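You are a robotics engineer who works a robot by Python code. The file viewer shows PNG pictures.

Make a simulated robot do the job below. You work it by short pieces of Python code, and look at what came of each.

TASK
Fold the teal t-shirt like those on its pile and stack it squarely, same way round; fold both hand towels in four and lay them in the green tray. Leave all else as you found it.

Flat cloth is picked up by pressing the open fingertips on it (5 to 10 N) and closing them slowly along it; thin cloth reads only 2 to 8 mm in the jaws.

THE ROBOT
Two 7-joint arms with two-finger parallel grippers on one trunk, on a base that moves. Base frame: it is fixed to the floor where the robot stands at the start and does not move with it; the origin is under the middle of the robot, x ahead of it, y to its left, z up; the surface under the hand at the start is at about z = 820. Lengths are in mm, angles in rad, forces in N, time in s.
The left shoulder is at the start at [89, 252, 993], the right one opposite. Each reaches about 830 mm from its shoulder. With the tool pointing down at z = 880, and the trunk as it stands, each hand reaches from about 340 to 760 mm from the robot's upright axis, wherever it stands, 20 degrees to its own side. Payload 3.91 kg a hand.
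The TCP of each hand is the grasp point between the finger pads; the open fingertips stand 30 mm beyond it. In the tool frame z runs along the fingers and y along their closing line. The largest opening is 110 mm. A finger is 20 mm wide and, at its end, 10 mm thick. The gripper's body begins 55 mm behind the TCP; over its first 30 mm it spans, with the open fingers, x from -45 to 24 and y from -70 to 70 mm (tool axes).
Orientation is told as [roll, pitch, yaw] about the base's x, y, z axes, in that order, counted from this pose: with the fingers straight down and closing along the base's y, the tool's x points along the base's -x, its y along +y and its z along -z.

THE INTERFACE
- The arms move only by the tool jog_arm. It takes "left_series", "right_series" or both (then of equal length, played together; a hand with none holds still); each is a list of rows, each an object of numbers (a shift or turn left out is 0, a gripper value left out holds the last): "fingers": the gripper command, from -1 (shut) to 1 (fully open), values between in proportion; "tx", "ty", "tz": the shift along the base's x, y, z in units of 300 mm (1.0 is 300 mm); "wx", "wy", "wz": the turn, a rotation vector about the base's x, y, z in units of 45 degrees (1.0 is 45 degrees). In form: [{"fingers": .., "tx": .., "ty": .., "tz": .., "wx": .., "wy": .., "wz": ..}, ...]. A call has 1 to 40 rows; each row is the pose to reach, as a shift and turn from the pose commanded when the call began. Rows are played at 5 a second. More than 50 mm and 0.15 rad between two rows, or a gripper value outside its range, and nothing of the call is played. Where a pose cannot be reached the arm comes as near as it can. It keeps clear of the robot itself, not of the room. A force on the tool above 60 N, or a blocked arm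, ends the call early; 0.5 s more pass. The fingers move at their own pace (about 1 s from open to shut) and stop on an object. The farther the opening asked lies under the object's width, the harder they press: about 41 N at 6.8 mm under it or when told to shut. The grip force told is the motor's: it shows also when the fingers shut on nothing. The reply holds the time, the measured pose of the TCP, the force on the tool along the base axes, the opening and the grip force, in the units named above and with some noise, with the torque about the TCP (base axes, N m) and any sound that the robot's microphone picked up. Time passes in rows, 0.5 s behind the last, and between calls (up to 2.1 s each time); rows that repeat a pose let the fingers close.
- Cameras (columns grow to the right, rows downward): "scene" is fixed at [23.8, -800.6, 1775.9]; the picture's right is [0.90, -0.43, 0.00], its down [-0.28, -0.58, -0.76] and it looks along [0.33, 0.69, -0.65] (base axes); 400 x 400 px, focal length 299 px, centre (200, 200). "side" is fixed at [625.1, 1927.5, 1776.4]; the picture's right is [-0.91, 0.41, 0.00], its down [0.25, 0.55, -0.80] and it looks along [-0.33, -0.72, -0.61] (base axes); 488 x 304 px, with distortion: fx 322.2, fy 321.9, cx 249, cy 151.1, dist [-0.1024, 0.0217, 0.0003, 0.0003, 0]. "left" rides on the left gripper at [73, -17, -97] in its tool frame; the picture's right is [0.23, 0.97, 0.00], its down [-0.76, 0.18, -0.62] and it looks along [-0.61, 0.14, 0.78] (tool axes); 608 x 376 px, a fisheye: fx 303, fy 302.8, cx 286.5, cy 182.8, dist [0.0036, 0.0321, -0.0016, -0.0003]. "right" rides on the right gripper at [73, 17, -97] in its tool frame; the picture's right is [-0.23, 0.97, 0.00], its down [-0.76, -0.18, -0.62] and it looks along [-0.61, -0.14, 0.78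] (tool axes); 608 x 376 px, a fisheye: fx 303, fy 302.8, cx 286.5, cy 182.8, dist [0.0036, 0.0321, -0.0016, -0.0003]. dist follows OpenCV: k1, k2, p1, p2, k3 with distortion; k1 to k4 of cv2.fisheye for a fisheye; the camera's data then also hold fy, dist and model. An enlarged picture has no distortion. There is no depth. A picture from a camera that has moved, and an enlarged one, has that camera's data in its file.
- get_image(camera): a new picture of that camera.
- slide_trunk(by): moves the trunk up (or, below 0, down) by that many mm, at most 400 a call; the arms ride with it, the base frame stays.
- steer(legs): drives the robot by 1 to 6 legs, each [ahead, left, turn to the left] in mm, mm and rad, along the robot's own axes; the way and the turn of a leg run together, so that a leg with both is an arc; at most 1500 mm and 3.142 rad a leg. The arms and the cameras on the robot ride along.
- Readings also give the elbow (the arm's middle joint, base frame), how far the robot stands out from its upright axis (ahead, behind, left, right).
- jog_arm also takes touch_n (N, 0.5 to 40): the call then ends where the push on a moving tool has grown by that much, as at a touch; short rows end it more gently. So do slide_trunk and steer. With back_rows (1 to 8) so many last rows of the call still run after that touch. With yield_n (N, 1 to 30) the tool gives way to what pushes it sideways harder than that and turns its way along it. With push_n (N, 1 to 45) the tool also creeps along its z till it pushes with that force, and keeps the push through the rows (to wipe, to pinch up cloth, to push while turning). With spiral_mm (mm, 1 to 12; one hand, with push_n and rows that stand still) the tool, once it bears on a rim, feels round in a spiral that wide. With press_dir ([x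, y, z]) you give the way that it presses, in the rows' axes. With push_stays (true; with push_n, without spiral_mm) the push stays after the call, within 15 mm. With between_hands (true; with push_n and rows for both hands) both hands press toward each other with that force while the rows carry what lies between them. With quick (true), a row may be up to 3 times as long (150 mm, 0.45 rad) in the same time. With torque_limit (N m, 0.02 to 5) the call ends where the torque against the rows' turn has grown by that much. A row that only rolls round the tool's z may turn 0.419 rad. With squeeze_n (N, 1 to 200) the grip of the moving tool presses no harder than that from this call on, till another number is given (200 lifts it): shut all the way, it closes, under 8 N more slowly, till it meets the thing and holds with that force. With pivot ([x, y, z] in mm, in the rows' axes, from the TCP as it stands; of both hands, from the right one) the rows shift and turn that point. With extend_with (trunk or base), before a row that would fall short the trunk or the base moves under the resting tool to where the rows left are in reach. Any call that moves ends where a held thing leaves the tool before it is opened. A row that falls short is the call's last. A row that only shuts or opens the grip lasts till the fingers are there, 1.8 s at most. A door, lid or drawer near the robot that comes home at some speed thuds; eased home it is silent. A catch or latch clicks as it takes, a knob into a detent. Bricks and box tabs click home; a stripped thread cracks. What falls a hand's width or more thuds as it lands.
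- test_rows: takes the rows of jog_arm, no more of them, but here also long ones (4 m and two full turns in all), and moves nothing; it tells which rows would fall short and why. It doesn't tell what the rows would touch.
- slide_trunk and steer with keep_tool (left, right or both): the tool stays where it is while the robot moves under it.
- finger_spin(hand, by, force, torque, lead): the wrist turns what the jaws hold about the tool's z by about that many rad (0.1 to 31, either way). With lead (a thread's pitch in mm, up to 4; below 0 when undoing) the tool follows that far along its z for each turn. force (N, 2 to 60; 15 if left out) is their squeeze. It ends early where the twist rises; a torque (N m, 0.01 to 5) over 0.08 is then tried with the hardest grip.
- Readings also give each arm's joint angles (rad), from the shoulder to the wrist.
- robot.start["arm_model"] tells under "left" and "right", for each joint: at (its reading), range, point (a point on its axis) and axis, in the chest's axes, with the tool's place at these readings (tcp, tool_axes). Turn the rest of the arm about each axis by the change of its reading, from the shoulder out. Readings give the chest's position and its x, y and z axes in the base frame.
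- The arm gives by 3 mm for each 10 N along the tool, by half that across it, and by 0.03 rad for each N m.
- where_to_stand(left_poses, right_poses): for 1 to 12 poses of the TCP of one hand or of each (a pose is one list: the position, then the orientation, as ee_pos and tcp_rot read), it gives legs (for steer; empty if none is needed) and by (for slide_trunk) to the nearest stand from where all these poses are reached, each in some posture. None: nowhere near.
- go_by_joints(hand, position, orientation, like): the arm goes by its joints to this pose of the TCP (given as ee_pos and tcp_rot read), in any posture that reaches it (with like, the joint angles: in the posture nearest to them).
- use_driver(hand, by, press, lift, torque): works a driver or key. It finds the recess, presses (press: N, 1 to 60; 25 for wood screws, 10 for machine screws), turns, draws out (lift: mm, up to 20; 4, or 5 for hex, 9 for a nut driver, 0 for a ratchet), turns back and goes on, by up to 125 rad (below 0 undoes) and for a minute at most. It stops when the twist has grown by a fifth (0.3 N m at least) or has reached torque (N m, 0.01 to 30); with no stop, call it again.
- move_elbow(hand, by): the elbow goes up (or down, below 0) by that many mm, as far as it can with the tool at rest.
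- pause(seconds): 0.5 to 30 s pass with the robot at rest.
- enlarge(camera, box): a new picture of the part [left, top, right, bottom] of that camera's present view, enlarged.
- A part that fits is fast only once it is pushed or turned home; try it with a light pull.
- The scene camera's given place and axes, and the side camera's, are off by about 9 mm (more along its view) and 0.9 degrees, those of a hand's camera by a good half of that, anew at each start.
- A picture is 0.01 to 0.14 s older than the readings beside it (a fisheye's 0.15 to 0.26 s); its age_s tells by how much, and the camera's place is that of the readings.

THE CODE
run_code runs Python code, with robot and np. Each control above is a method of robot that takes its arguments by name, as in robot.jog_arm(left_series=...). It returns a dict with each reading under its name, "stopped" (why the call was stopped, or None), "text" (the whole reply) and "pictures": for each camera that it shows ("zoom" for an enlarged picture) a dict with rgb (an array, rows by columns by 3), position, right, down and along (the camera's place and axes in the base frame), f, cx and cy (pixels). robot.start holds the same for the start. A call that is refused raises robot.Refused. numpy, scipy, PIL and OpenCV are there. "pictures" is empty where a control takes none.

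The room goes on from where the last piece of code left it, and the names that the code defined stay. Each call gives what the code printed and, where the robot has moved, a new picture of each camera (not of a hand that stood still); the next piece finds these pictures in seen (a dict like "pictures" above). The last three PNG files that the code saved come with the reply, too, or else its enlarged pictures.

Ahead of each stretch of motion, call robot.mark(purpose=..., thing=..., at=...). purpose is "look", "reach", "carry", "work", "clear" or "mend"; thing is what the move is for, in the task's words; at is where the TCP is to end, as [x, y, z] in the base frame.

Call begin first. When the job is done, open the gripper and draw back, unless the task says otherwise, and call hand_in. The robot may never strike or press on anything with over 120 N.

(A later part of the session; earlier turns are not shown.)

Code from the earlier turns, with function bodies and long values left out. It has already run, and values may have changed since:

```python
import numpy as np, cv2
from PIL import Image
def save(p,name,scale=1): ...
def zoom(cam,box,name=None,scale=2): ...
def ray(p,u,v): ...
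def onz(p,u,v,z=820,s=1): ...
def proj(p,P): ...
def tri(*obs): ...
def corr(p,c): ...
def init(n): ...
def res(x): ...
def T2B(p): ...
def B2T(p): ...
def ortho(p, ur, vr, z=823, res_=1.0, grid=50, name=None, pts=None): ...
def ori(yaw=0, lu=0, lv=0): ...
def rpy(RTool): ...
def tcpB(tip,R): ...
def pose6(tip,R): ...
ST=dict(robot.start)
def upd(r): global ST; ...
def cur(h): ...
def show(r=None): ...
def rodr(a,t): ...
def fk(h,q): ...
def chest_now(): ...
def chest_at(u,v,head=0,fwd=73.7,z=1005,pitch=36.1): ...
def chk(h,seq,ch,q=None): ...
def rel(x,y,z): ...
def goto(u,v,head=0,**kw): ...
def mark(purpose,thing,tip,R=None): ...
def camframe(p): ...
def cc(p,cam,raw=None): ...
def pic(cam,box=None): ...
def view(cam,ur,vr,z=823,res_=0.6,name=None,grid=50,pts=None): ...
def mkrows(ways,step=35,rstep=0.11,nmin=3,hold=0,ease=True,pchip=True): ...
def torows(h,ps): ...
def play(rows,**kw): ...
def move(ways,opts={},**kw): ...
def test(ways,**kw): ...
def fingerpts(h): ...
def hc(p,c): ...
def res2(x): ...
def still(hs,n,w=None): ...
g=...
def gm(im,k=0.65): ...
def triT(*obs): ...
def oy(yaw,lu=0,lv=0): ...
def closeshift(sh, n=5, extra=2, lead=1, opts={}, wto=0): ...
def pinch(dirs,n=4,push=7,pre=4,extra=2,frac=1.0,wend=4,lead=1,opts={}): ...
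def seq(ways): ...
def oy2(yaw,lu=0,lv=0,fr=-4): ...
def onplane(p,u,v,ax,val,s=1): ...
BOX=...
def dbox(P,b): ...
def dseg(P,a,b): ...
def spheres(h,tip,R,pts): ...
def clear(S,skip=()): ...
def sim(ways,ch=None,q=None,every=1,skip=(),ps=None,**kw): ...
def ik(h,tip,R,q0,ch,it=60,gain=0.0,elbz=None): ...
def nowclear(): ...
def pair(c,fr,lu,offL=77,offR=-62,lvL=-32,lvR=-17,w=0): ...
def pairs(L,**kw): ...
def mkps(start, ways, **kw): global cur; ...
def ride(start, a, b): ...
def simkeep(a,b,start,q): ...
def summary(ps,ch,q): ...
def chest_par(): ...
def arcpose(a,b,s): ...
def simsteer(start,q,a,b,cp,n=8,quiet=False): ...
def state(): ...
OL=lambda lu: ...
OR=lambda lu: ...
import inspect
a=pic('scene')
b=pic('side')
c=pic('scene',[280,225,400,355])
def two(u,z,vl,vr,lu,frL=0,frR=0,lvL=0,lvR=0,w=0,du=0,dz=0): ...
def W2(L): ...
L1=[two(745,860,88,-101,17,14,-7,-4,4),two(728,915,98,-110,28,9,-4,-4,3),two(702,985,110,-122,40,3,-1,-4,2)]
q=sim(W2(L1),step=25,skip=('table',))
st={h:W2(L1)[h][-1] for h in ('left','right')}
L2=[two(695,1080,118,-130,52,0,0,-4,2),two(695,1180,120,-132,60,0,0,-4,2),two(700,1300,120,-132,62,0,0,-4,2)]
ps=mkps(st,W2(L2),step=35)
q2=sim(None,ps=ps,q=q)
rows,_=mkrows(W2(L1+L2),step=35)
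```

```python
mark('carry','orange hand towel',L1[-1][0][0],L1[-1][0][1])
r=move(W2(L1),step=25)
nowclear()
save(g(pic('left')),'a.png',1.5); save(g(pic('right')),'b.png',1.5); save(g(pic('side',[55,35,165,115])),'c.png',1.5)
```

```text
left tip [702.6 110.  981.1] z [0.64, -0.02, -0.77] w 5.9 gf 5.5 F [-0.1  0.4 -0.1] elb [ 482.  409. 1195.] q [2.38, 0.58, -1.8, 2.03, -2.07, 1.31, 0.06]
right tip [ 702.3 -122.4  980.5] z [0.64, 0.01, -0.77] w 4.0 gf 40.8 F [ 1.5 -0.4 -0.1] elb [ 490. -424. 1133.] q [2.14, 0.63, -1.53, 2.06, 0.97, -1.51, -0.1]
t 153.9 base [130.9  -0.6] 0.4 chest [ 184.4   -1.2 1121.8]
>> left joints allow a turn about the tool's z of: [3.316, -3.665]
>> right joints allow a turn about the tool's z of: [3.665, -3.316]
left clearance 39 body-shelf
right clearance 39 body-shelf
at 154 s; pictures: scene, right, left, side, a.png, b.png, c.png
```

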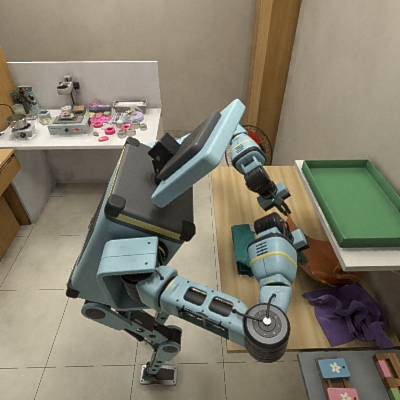

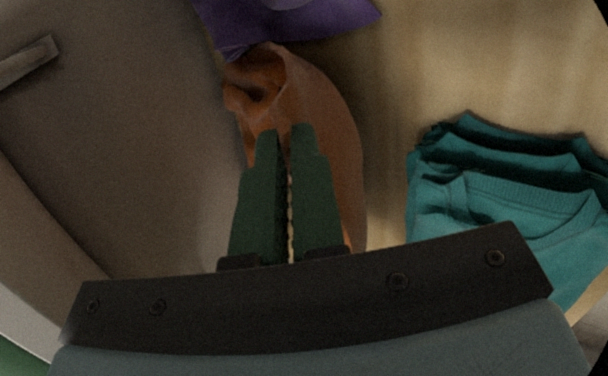

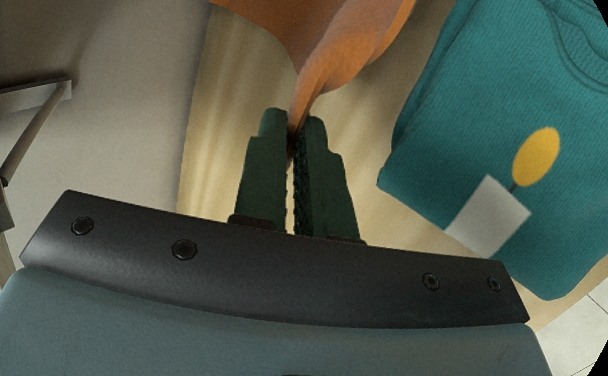

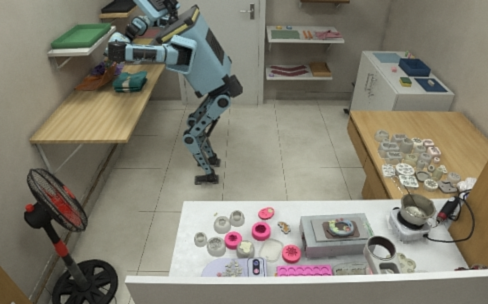

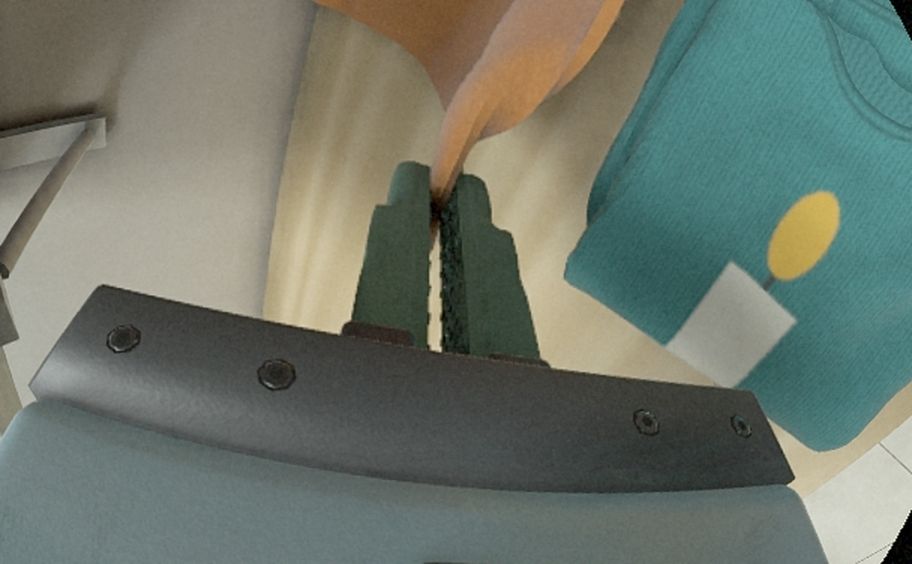

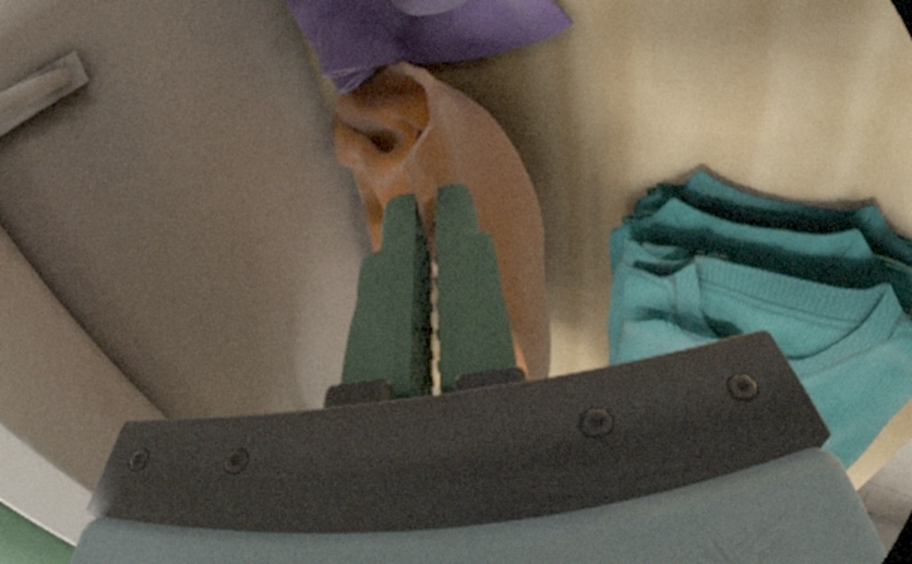

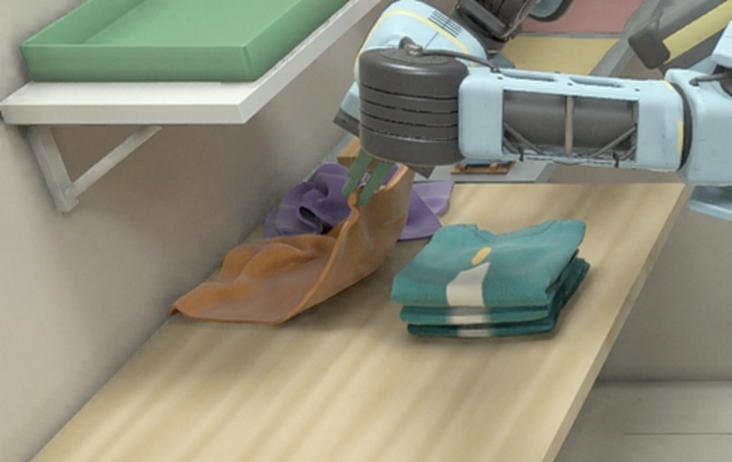

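```python
save(g(pic('right',[220,90,350,220]),0.5),'a.png',1.5); save(g(pic('side',[95,45,135,80])),'b.png',1.5); save(g(pic('scene',[260,190,370,300])),'c.png',2)
for cam in ['side','scene']:
    p=pic(cam)
    for h in ['left','right']: print(cam,h,proj(p,T2B(cur(h)[0])[None]))
```

```text
side left [[106.3  67.9]]
side right [[118.1  54.6]]
scene left [[288.3 213.6]]
scene right [[305.9 262.6]]
at 154 s; pictures: a.png, b.png, c.png
```

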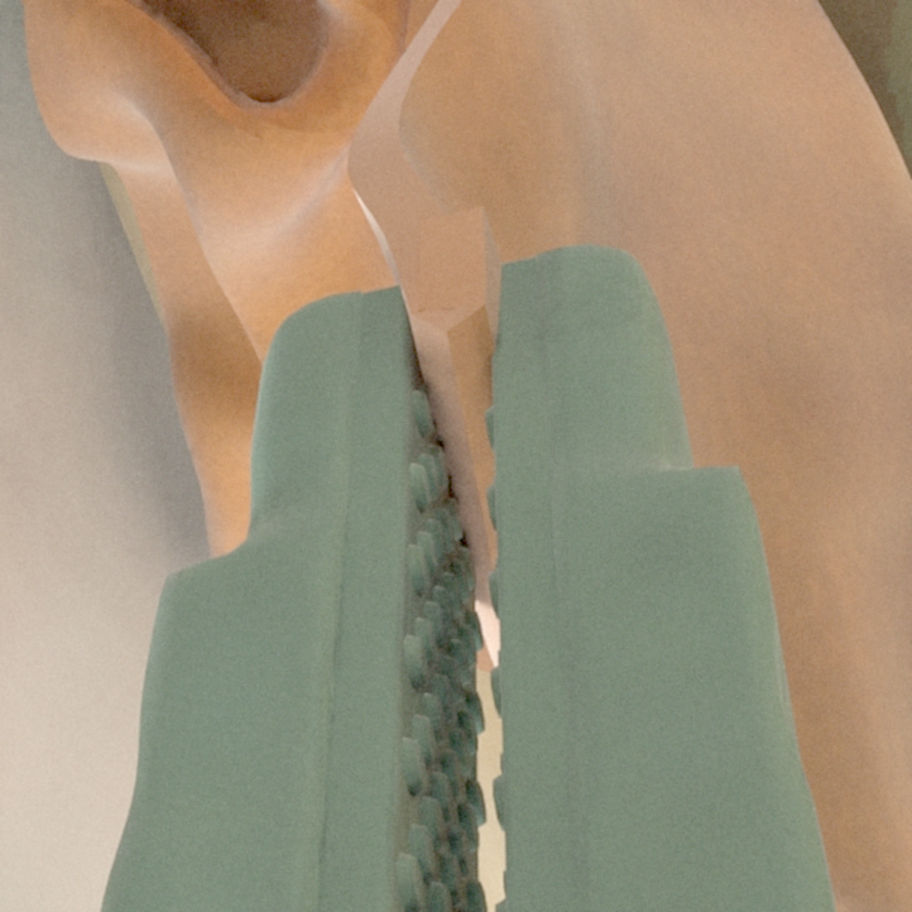

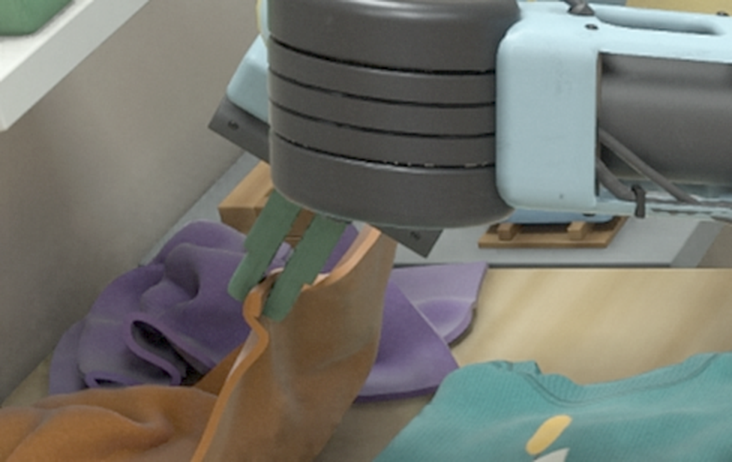

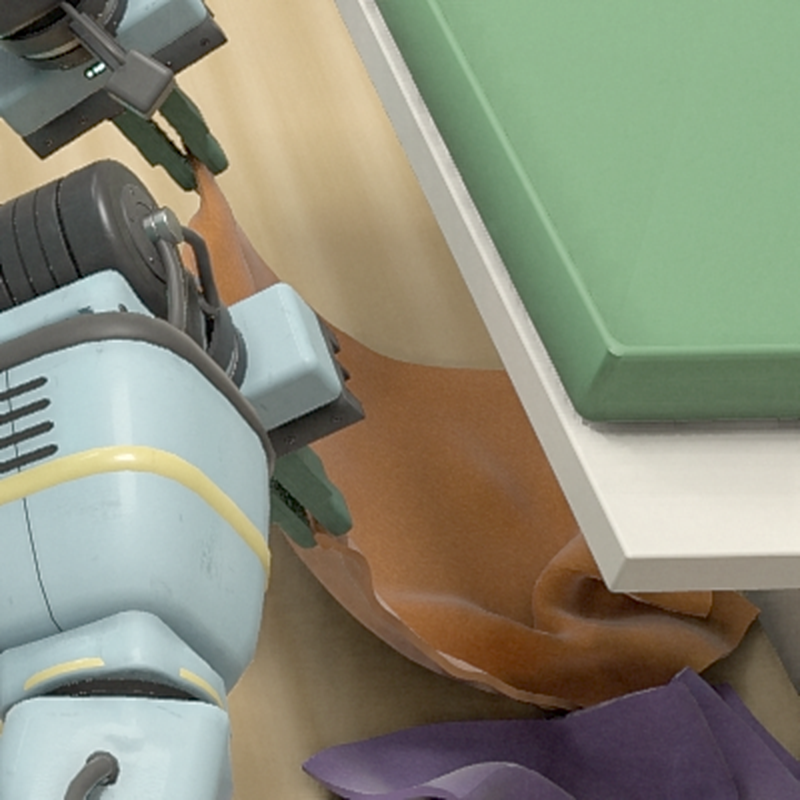

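```python
L2=[two(698,1080,116,-128,52,0,0,-4,2),two(700,1180,118,-130,60,0,0,-4,2),two(705,1300,119,-131,62,0,0,-4,2)]
mark('carry','orange hand towel',L2[-1][0][0],L2[-1][0][1])
r=move(W2(L2),step=35)
nowclear()
save(g(pic('side',[55,0,175,115])),'a.png',1.5); save(g(pic('scene',[230,120,400,330])),'b.png',2)
```

```text
left tip [ 704.5  118.9 1299.9] z [0.89, -0.03, -0.46] w 5.9 gf 4.5 F [-0.5  0.2  0.5] elb [ 443.  402. 1283.] q [2.67, 0.56, -1.36, 1.81, -1.98, 1.57, -0.3]
right tip [ 705.  -130.8 1300.3] z [0.89, 0.02, -0.46] w 4.0 gf 40.7 F [1.4 0.2 0.3] elb [ 457. -407. 1266.] q [2.59, 0.57, -1.27, 1.83, 1.11, -1.65, -0.37]
t 157.1 base [130.9  -0.6] 0.4 chest [ 184.3   -1.3 1121.7]
>> left joints allow a turn about the tool's z of: [2.793, -3.491]
>> right joints allow a turn about the tool's z of: [3.665, -2.618]
left clearance 170 body-tray
right clearance 171 body-tray
at 158 s; pictures: scene, right, left, side, a.png, b.png
```

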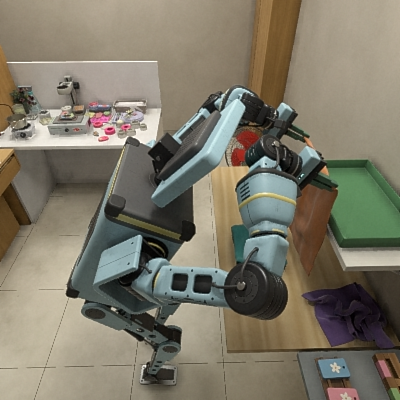

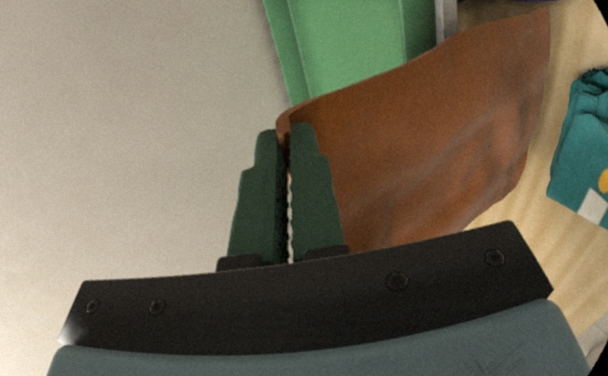

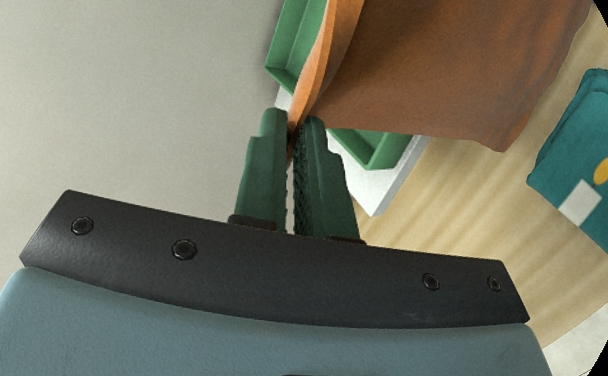

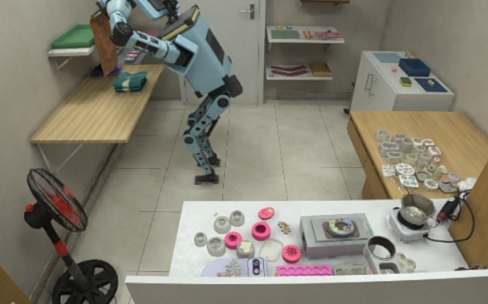

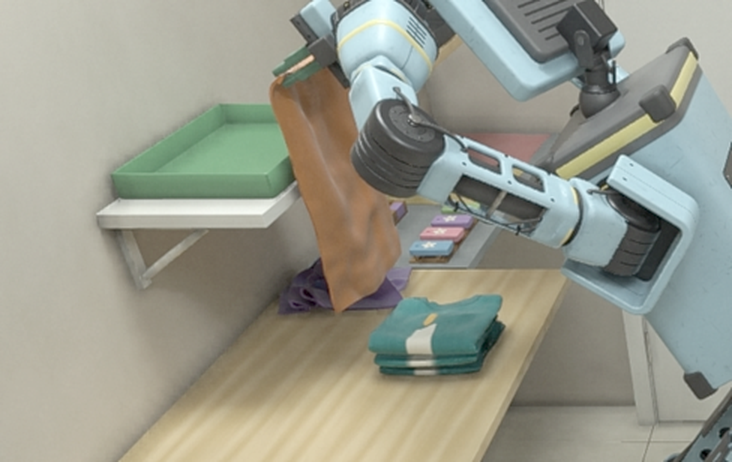

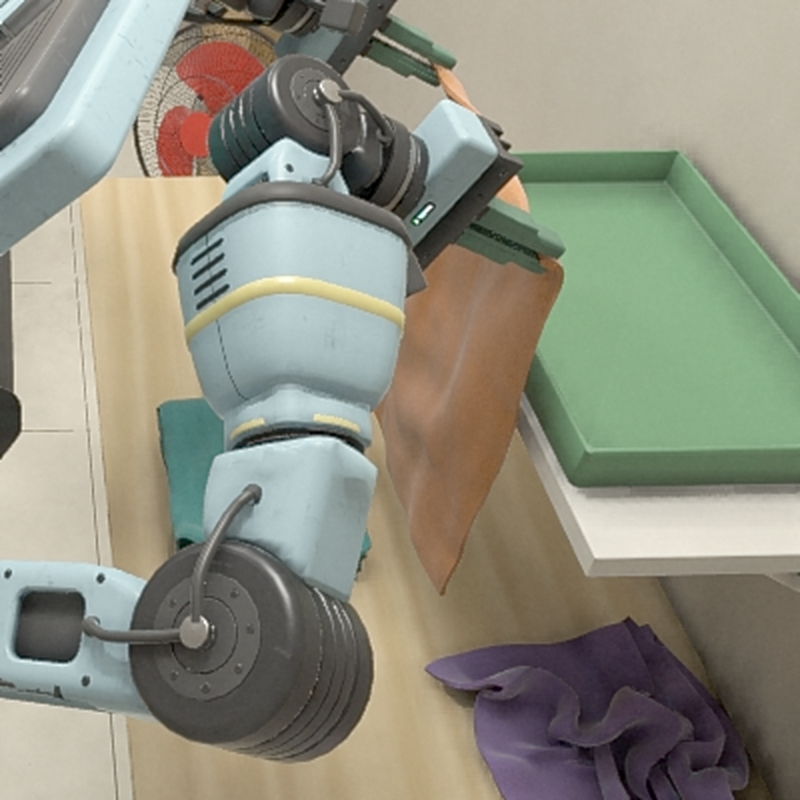

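```python
ps_=pic('side',[55,0,175,115]); pc_=pic('scene',[230,120,400,330]); pl_=pic('left'); pr_=pic('right')
print('BL',triT((ps_,340,313,1.5),(pl_,500,152,1)))
print('BR',triT((pc_,443,597,2),(pr_,548,10,1)))
save(g(pl_),'a.png',1.5); save(g(pr_),'b.png',1.5); save(g(pic('side',[75,0,125,45])),'c.png',1.5)
```

```text
BL (array([711.6, 137.5, 933.7]), [2.1, 2.1])
BR (array([ 722. , -130.5,  913.4]), [4.8, 4.8])
at 161 s; pictures: a.png, b.png, c.png
```

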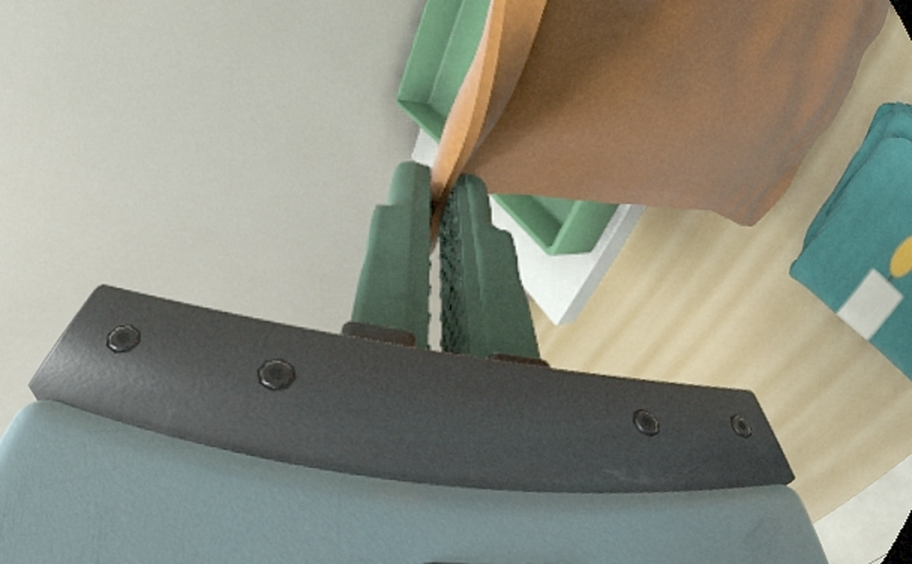

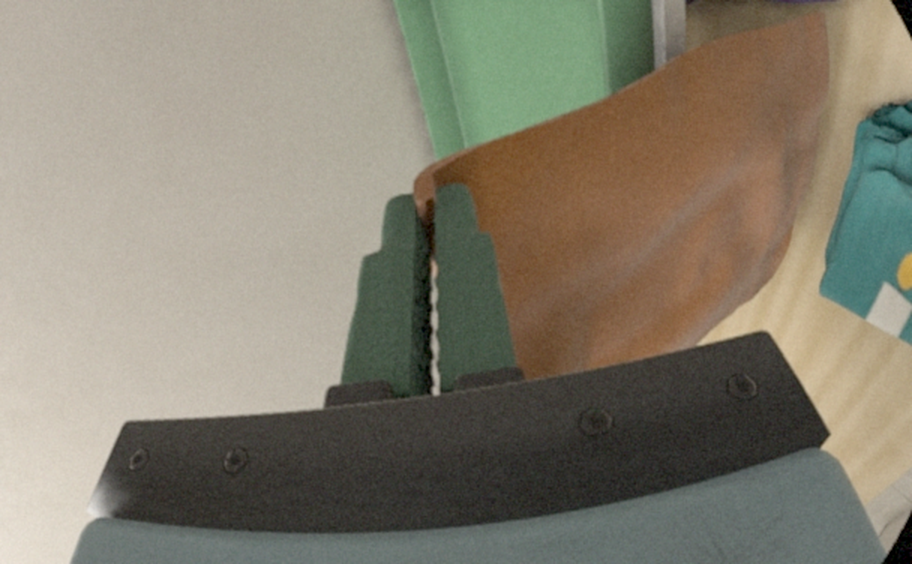

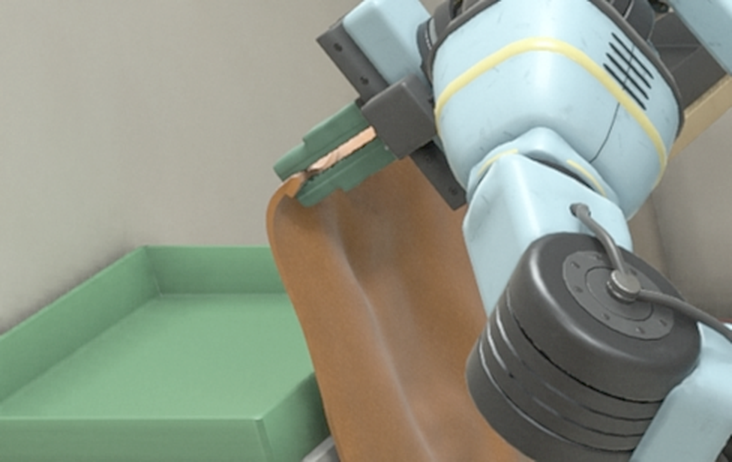

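```python
Bn,cp=chest_par()
s0={h:cur(h) for h in('left','right')}; q0={h:np.array(ST[h+'_joint angles']) for h in s0}
B=(-55,446,0)
P=simsteer(s0,q0,Bn,B,cp)
vc=440
def tw(u,z,lu,vc=440,sep=254,**k): return two(u,z,vc+sep/2,vc-sep/2,lu,0,0,-3,2,**k)
LA=[tw(505,1240,52),tw(560,1170,45),tw(660,1070,35),tw(765,970,28)]
ps=mkps(P,W2(LA),step=35); ch=chest_at(*B,**cp)
q=sim(None,ps=ps,q=q0,ch=ch,every=2)
st={h:W2(LA)[h][-1] for h in ('left','right')}
LB=[tw(690,990,32),tw(590,935,36),tw(530,840,38)]
ps=mkps(st,W2(LB),step=35)
q=sim(None,ps=ps,q=q,ch=ch,every=2,skip=('table',))
```

```text
steer [108.  55.   0.] | l [ 681.  174. 1300.] clr 189 body-tray | r [ 682.  -75. 1300.] clr 189 body-tray
steer [ 84. 111.   0.] | l [ 658.  229. 1300.] clr 213 body-tray | r [ 658.  -20. 1300.] clr 208 body-tray
steer [ 61. 167.   0.] | l [ 635.  285. 1300.] clr 248 body-tray | r [ 635.   35. 1300.] clr 228 body-tray
steer [ 38. 223.   0.] | l [ 612.  340. 1300.] clr 280 body-shelf | r [ 611.   90. 1300.] clr 249 body-tray
steer [ 14. 278.   0.] | l [ 588.  395. 1300.] clr 319 body-shelf | r [ 588.  146. 1300.] clr 269 body-tray
steer [ -9. 334.   0.] | l [ 565.  451. 1300.] clr 363 body-shelf | r [ 565.  201. 1300.] clr 291 body-tray
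steer [-32. 390.   0.] | l [ 542.  506. 1300.] clr 406 cam-shelf | r [ 541.  257. 1300.] clr 319 body-tray
steer [-55. 446.   0.] | l [ 519.  562. 1300.] clr 437 upper-table | r [ 518.  312. 1300.] clr 351 body-shelf
   steer worst (189, 'body-tray', 'left', np.float64(0.125))
 | l [ 515  563 1290] err 0/0 elb [ 261  849 1282] clr 436 upper-table | r [ 514  312 1291] err 0/0 elb [ 269   37 1264] clr 351 body-shelf | arms 116 cam/body
 | l [ 506  567 1232] err 0/0 elb [ 268  856 1264] clr 418 body-table | r [ 506  313 1232] err 0/0 elb [ 276   32 1245] clr 321 body-shelf | arms 120 cam/body
 | l [ 551  567 1179] err 0/0 elb [ 286  849 1238] clr 371 cam-shelf | r [ 551  313 1179] err 0/0 elb [ 292   39 1218] clr 251 body-shelf | arms 121 cam/body
 | l [ 597  567 1131] err 0/0 elb [ 304  833 1214] clr 322 cam-shelf | r [ 597  313 1131] err 0/0 elb [ 308   54 1196] clr 182 body-shelf | arms 121 cam/body
 | l [ 645  567 1084] err 0/0 elb [ 322  807 1192] clr 281 cam-shelf | r [ 645  313 1084] err 0/0 elb [ 324   80 1176] clr 116 body-shelf | arms 122 cam/body
 | l [ 693  567 1038] err 0/0 elb [ 338  767 1170] clr 252 cam-shelf | r [ 693  313 1038] err 0/0 elb [ 338  119 1157] clr 62 body-shelf | arms 122 cam/body
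 | l [741 567 993] err 0/0 elb [ 348  690 1147] clr 216 body-table | r [741 313 993] err 0/0 elb [ 349  194 1142] clr 41 body-shelf | arms 122 cam/body
 | l [765 567 970] err 21/1 elb [ 338  613 1136] clr 196 body-table | r [765 313 970] err 20/1 elb [ 339  275 1139] clr 34 wrist-shelf | arms 123 cam/body
 | l [757 567 974] err 10/0 elb [ 347  659 1138] clr 208 body-wall | r [757 313 974] err 8/0 elb [ 347  231 1137] clr 40 wrist-shelf | arms 123 cam/body
 | l [700 567 990] err 0/0 elb [ 341  765 1153] clr 248 cam-shelf | r [700 313 990] err 0/0 elb [ 341  121 1141] clr 56 body-shelf | arms 122 cam/body
 | l [636 567 971] err 0/0 elb [ 324  821 1152] clr 278 cam-shelf | r [636 313 971] err 0/0 elb [ 323   64 1133] clr 111 body-shelf | arms 122 cam/body
 | l [583 567 928] err 0/0 elb [ 313  850 1135] clr 317 cam-shelf | r [583 313 928] err 0/0 elb [ 309   34 1114] clr 127 cam-pile | arms 122 cam/body
 | l [545 567 873] err 0/0 elb [ 308  861 1108] clr 331 cam-pile | r [545 313 873] err 0/0 elb [ 301   21 1085] clr 91 cam-pile | arms 122 cam/body
 | l [530 567 840] err 0/0 elb [ 306  862 1089] clr 324 cam-pile | r [530 313 840] err 0/0 elb [ 297   19 1067] clr 80 cam-pile | arms 122 cam/body
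at 161 s; pictures: none, as the robot has not moved
```

```python
B=(-15,466,0)
P=simsteer(s0,q0,Bn,B,cp,quiet=True)
mark('carry','orange hand towel',(P['left'][0]+P['right'][0])/2,P['left'][1])
r=goto(*B); show(r); print(r['stopped'])
save(g(pic('side',[25,0,175,145])),'a.png',1.5); save(g(pic('left')),'b.png',1); save(g(pic('right')),'c.png',1)
```

```text
steer worst (185, 'body-tray', 'left', np.float64(0.125))
leg [-144.21, 467.16, -0.01]
left tip [ 558.8  584.6 1299.5] z [0.89, -0.04, -0.46] w 5.9 gf 4.6 F [-0.3  0.1  1. ] elb [ 301.  869. 1283.] q [2.66, 0.56, -1.37, 1.81, -1.98, 1.57, -0.3]
right tip [ 557.4  334.6 1300.1] z [0.89, 0.01, -0.46] w 4.0 gf 41.0 F [ 1.6 -0.2  0.1] elb [ 308.   60. 1266.] q [2.59, 0.57, -1.27, 1.83, 1.11, -1.65, -0.37]
t 165.6 base [-11.9 469. ] 0.0 chest [  37.7  468.2 1121.8]
None
at 166 s; pictures: scene, right, left, side, a.png, b.png, c.png
```

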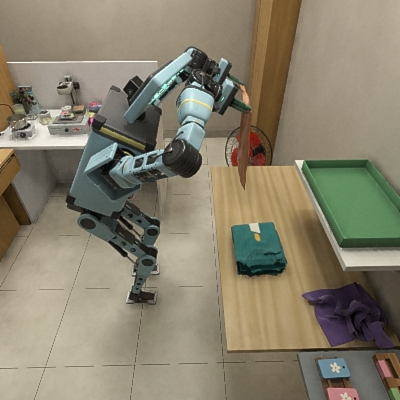

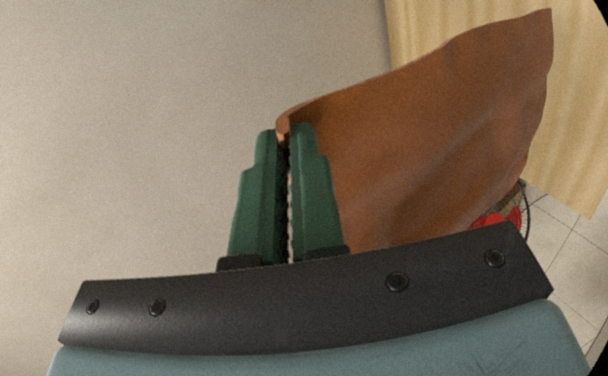

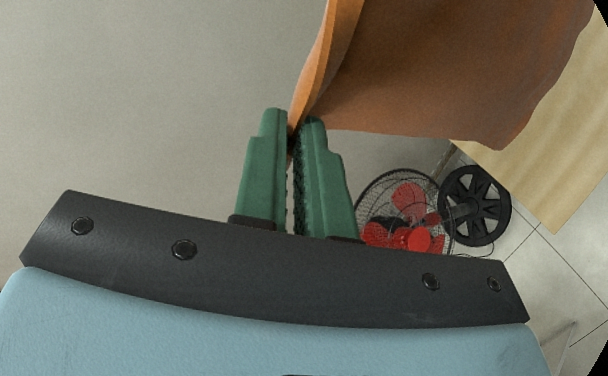

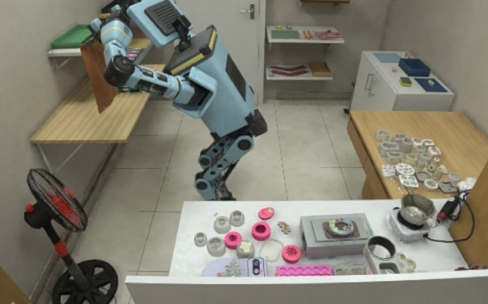

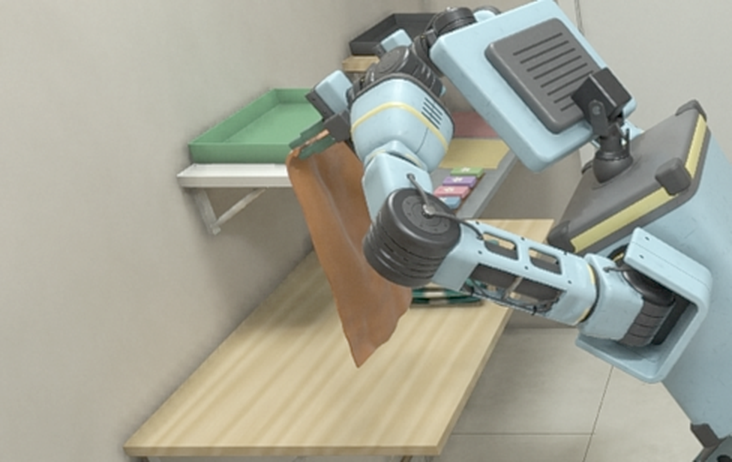

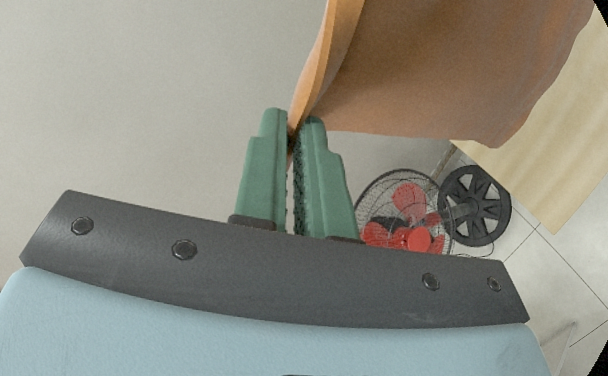

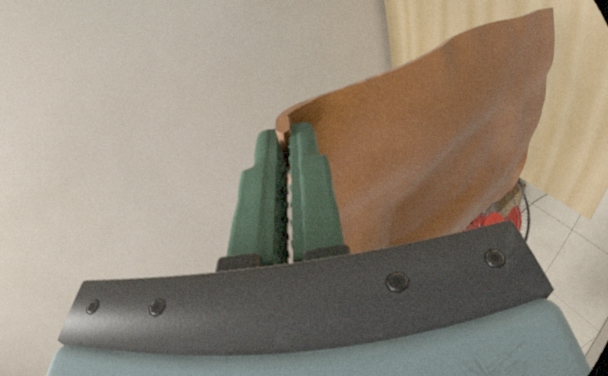

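```python
vc=460
def tw(u,z,lu,vc=460,sep=254,**k): return two(u,z,vc+sep/2,vc-sep/2,lu,0,0,-3,2,**k)
LA=[tw(492,1232,52),tw(545,1178,46),tw(655,1075,35),tw(775,972,28)]
rows,ps=mkrows(W2(LA),step=30)
print(robot.test_rows(**rows)['text'])
q=sim(None,ps=ps,every=3)
```

```text
left hand would fall short: row 3, 4 (row 3: the arm would meet the robot's body; short by 14.0 mm and 0.035 rad; another posture of the arm reaches the last pose; with extend_with the robot looks for a place from which the rows are in reach)
 | l [ 549  585 1294] err 0/0 elb [ 298  873 1283] clr 416 upper-table | r [ 547  334 1295] err 0/0 elb [ 306   58 1266] clr 329 body-shelf | arms 116 cam/body
 | l [ 492  587 1236] err 0/0 elb [ 295  887 1275] clr 415 upper-table | r [ 492  333 1236] err 0/0 elb [ 303   43 1254] clr 340 body-shelf | arms 120 cam/body
 | l [ 547  587 1176] err 0/0 elb [ 318  882 1242] clr 371 body-table | r [ 547  333 1176] err 0/0 elb [ 322   47 1221] clr 257 body-shelf | arms 121 cam/body
 | l [ 608  587 1118] err 0/0 elb [ 339  866 1212] clr 325 body-table | r [ 608  333 1118] err 0/0 elb [ 341   63 1192] clr 173 body-shelf | arms 122 cam/body
 | l [ 669  587 1062] err 0/0 elb [ 361  836 1184] clr 278 body-table | r [ 669  333 1062] err 0/0 elb [ 361   93 1167] clr 99 body-shelf | arms 122 cam/body
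 | l [ 732  587 1008] err 0/0 elb [ 381  784 1156] clr 230 body-table | r [ 732  333 1008] err 0/0 elb [ 380  144 1144] clr 56 cam-shelf | arms 122 cam/body
 | l [775 587 972] err 0/0 elb [ 389  717 1138] clr 189 body-wall | r [775 333 972] err 0/0 elb [ 388  209 1132] clr 30 cam-shelf | arms 123 cam/body
at 167 s; pictures: scene, side
```

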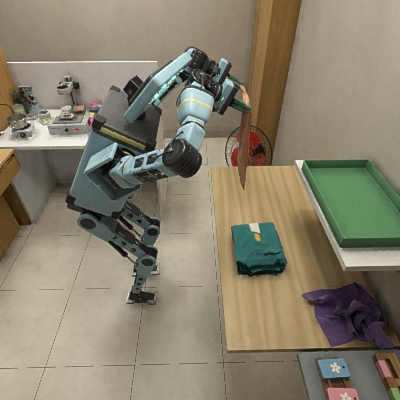

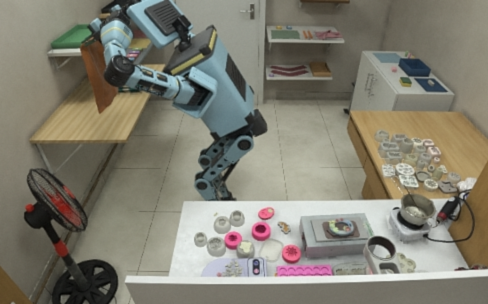

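```python
for u0,lu0 in [(500,64),(510,62),(520,60)]:
    LA=[tw(u0,1228,lu0),tw(u0+48,1178,lu0-8),tw(665,1072,40),tw(782,972,32)]
    rows,ps=mkrows(W2(LA),step=30)
    t=robot.test_rows(**rows)['text']; print(u0,lu0,t)
    if 'every row' in t: break
q=sim(None,ps=ps,every=3)
```

```text
500 64 left hand would fall short: row 3, 4 (row 3: the arm would meet the robot's body; short by 23.0 mm and 0.017 rad; another posture of the arm reaches the last pose; with extend_with the robot looks for a place from which the rows are in reach)
510 62 every row is in reach
 | l [ 551  585 1294] err 0/0 elb [ 299  874 1282] clr 415 upper-table | r [ 549  334 1294] err 0/0 elb [ 306   57 1265] clr 326 body-shelf | arms 116 cam/body
 | l [ 510  587 1232] err 0/0 elb [ 297  893 1265] clr 397 body-table | r [ 510  333 1232] err 0/0 elb [ 304   35 1243] clr 331 body-shelf | arms 118 cam/body
 | l [ 563  587 1172] err 0/0 elb [ 318  887 1235] clr 353 body-table | r [ 563  333 1172] err 0/0 elb [ 321   41 1213] clr 250 body-shelf | arms 120 cam/body
 | l [ 621  587 1115] err 0/0 elb [ 339  870 1208] clr 311 body-table | r [ 621  333 1115] err 0/0 elb [ 340   58 1187] clr 168 body-shelf | arms 121 cam/body
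 | l [ 679  587 1059] err 0/0 elb [ 360  840 1181] clr 267 body-table | r [ 679  333 1059] err 0/0 elb [ 359   88 1163] clr 97 body-shelf | arms 122 cam/body
 | l [ 740  587 1006] err 0/0 elb [ 380  791 1154] clr 222 body-table | r [ 740  333 1006] err 0/0 elb [ 378  137 1141] clr 57 cam-shelf | arms 122 cam/body
 | l [782 587 972] err 0/0 elb [ 389  732 1135] clr 190 body-wall | r [782 333 972] err 0/0 elb [ 388  195 1128] clr 34 cam-shelf | arms 122 cam/body
at 167 s; pictures: scene, side
```

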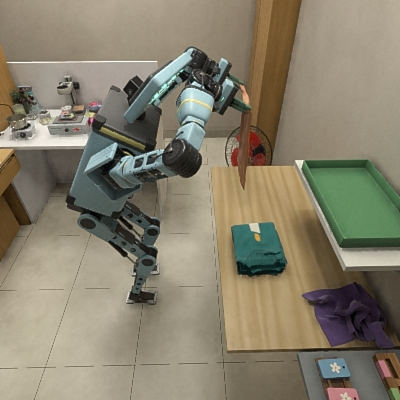

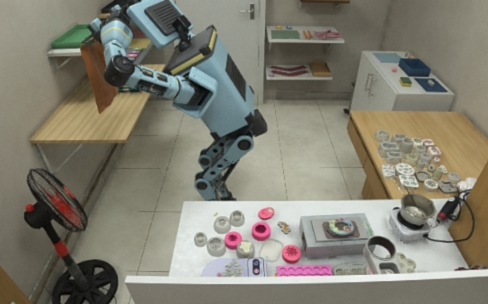

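```python
mark('work','orange hand towel',(782,460,972),oy2(90,32,0,0))
r=play(rows)
nowclear()
save(g(pic('side',[40,50,150,145])),'a.png',1.5); save(g(pic('scene',[200,140,320,240])),'b.png',2)
```

```text
left tip [782.3 586.1 971.5] z [0.53, -0.04, -0.85] w 5.9 gf 4.4 F [-0.4 -0.4  0.3] elb [ 389.  732. 1134.] q [2.14, 0.13, -1.54, 0.68, -1.84, 1.15, -0.95]
right tip [783.  332.1 971.2] z [0.53, 0.03, -0.85] w 4.0 gf 41.2 F [1.1 0.4 0. ] elb [ 389.  194. 1125.] q [2.1, 0.15, -1.42, 0.7, 1.2, -1.19, -0.99]
t 171.7 base [-11.7 468.8] 0.0 chest [  38.2  467.4 1121.7]
>> left joints allow a turn about the tool's z of: [1.92, -4.014]
>> right joints allow a turn about the tool's z of: [4.014, -1.92]
left clearance 190 body-wall
right clearance 34 cam-shelf
at 172 s; pictures: scene, right, left, side, a.png, b.png
```

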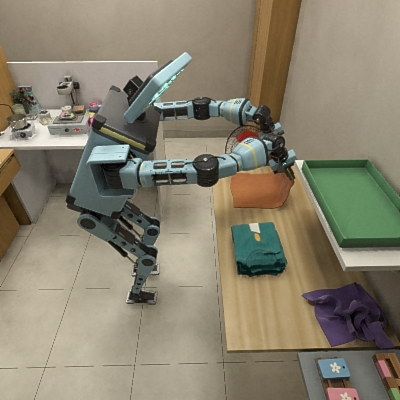

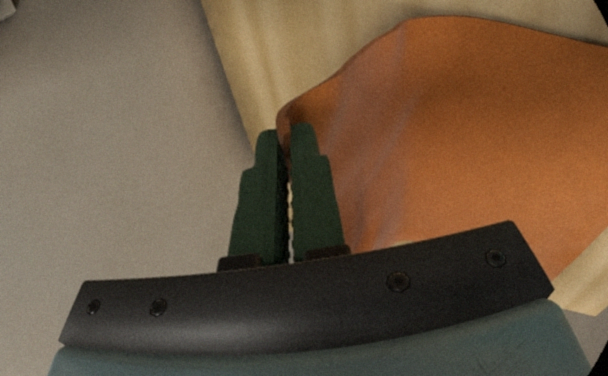

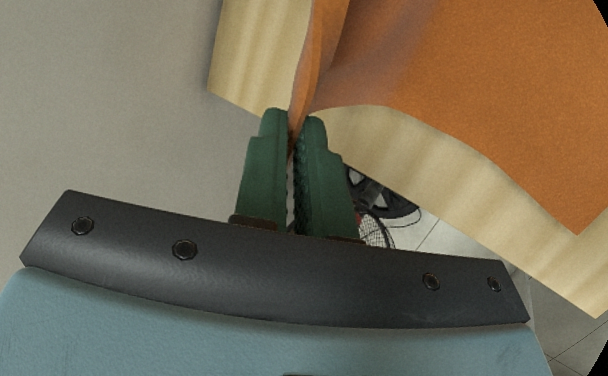

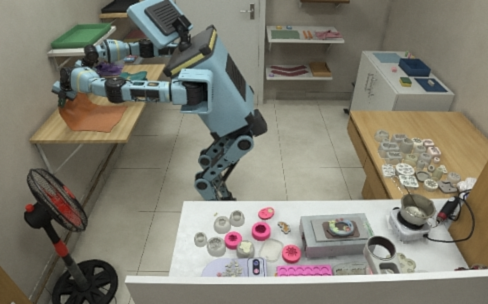

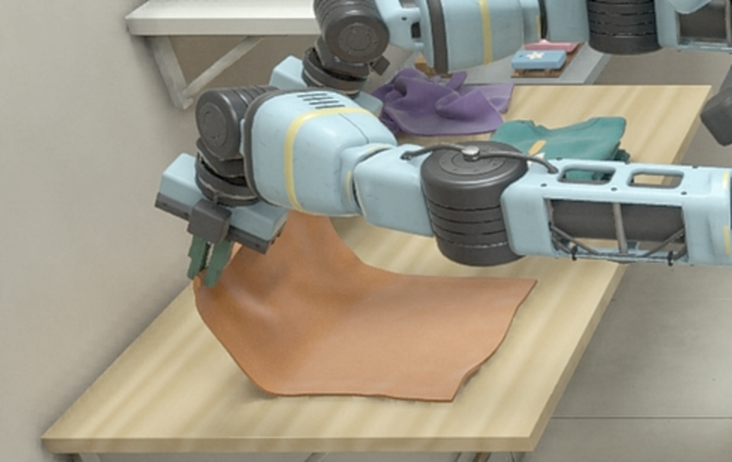

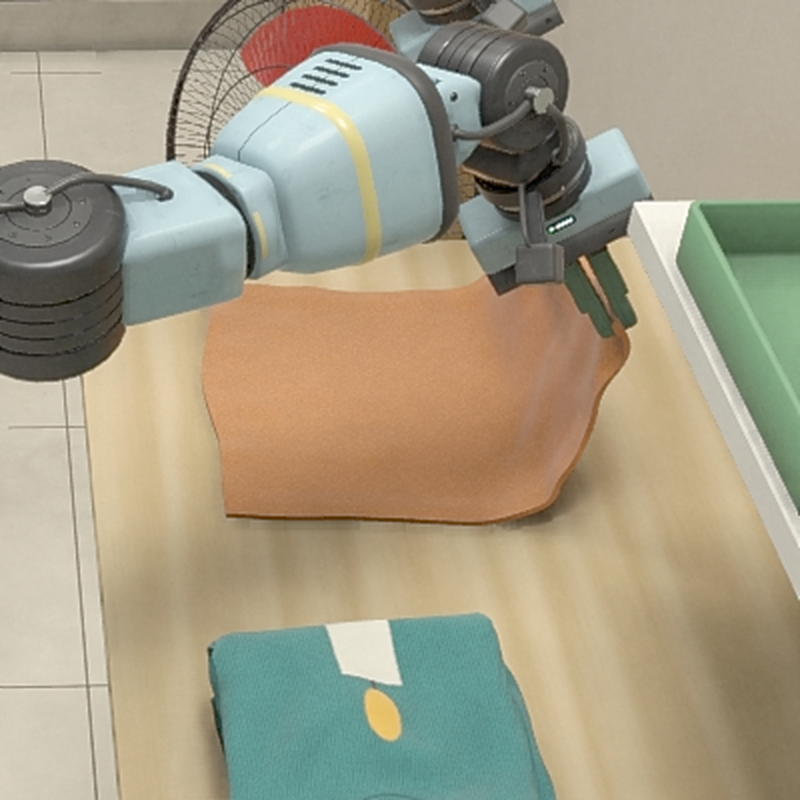

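```python
a=view('side',(450,850),(270,670),z=823,res_=0.6,name='a.png')
b=view('scene',(450,850),(270,670),z=823,res_=0.6,name='b.png')
ps_=pic('side',[40,50,150,145]); pc_=pic('scene',[200,140,320,240]); pl_=pic('left')
print('NL',B2T(onz(ps_,452,401,821,1.5)),B2T(onz(pl_,576,235,821,1)))
print('NR',B2T(onz(ps_,537,280,823,1.5)),B2T(onz(pc_,227,516,821,2)), triT((ps_,537,280,1.5),(pc_,227,514,2)))
c=view('left',(450,850),(270,670),z=823,res_=0.6,name='c.png')
```

```text
NL [545.3 602.3 821. ] [539.9 603.9 821. ]
NR [529.2 325.9 823. ] [528.8 327.2 821. ] (array([528.7, 326.7, 823.4]), [0.1, 0.1])
at 172 s; pictures: a.png, b.png, c.png
```

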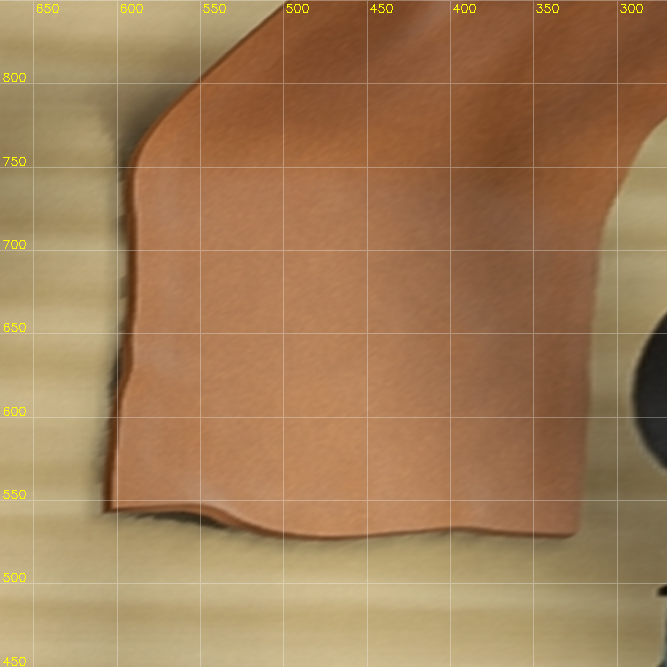

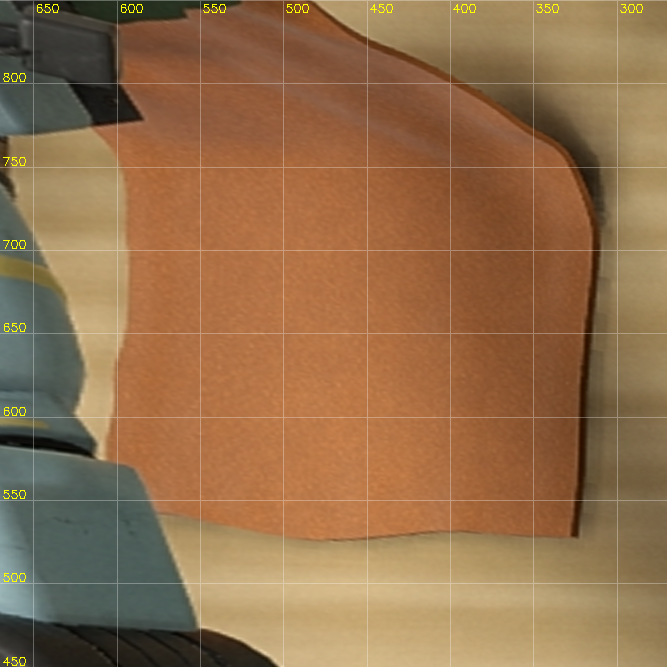

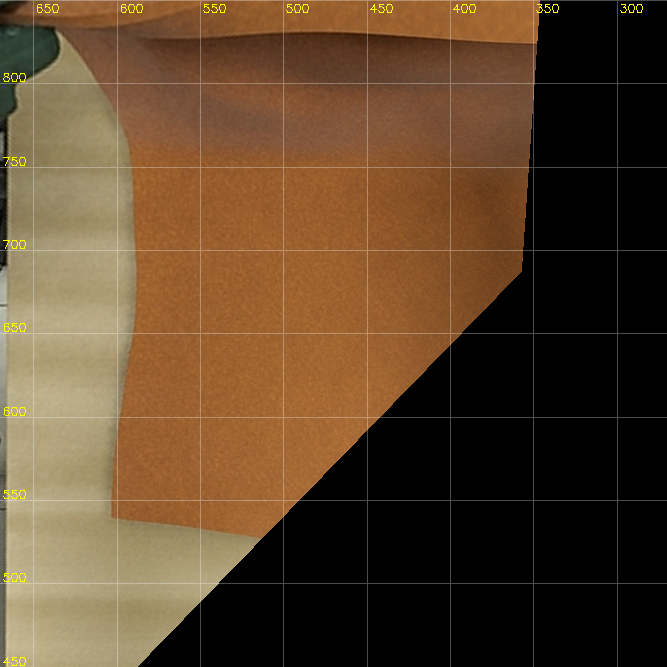

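```python
from PIL import ImageDraw
def jaw(h,name,box=None,gm_=0.55):
    t,R,w=cur(h); box=box or [225,85,355,215]
    p=pic(h,box); im=Image.fromarray(g(p,gm_)['rgb']).resize((900,900),Image.LANCZOS); s=900/p['rgb'].shape[1]; d=ImageDraw.Draw(im)
    for x,col in((10,'yellow'),(-10,'cyan')):
        for dep in (0,10,20,30):
            uv=proj(p,T2B(t+R@np.array([x,0,-dep]))[None])[0]*s
            d.line([uv[0]-25,uv[1],uv[0]+25,uv[1]],fill=col); d.text((uv[0]+(28 if x>0 else -45),uv[1]-5),str(dep),fill=col)
    im.save(name)
jaw('left','a.png'); jaw('right','b.png')
save(g(pic('side',[58,88,82,116])),'c.png',2)
```

```text
at 172 s; pictures: a.png, b.png, c.png
```

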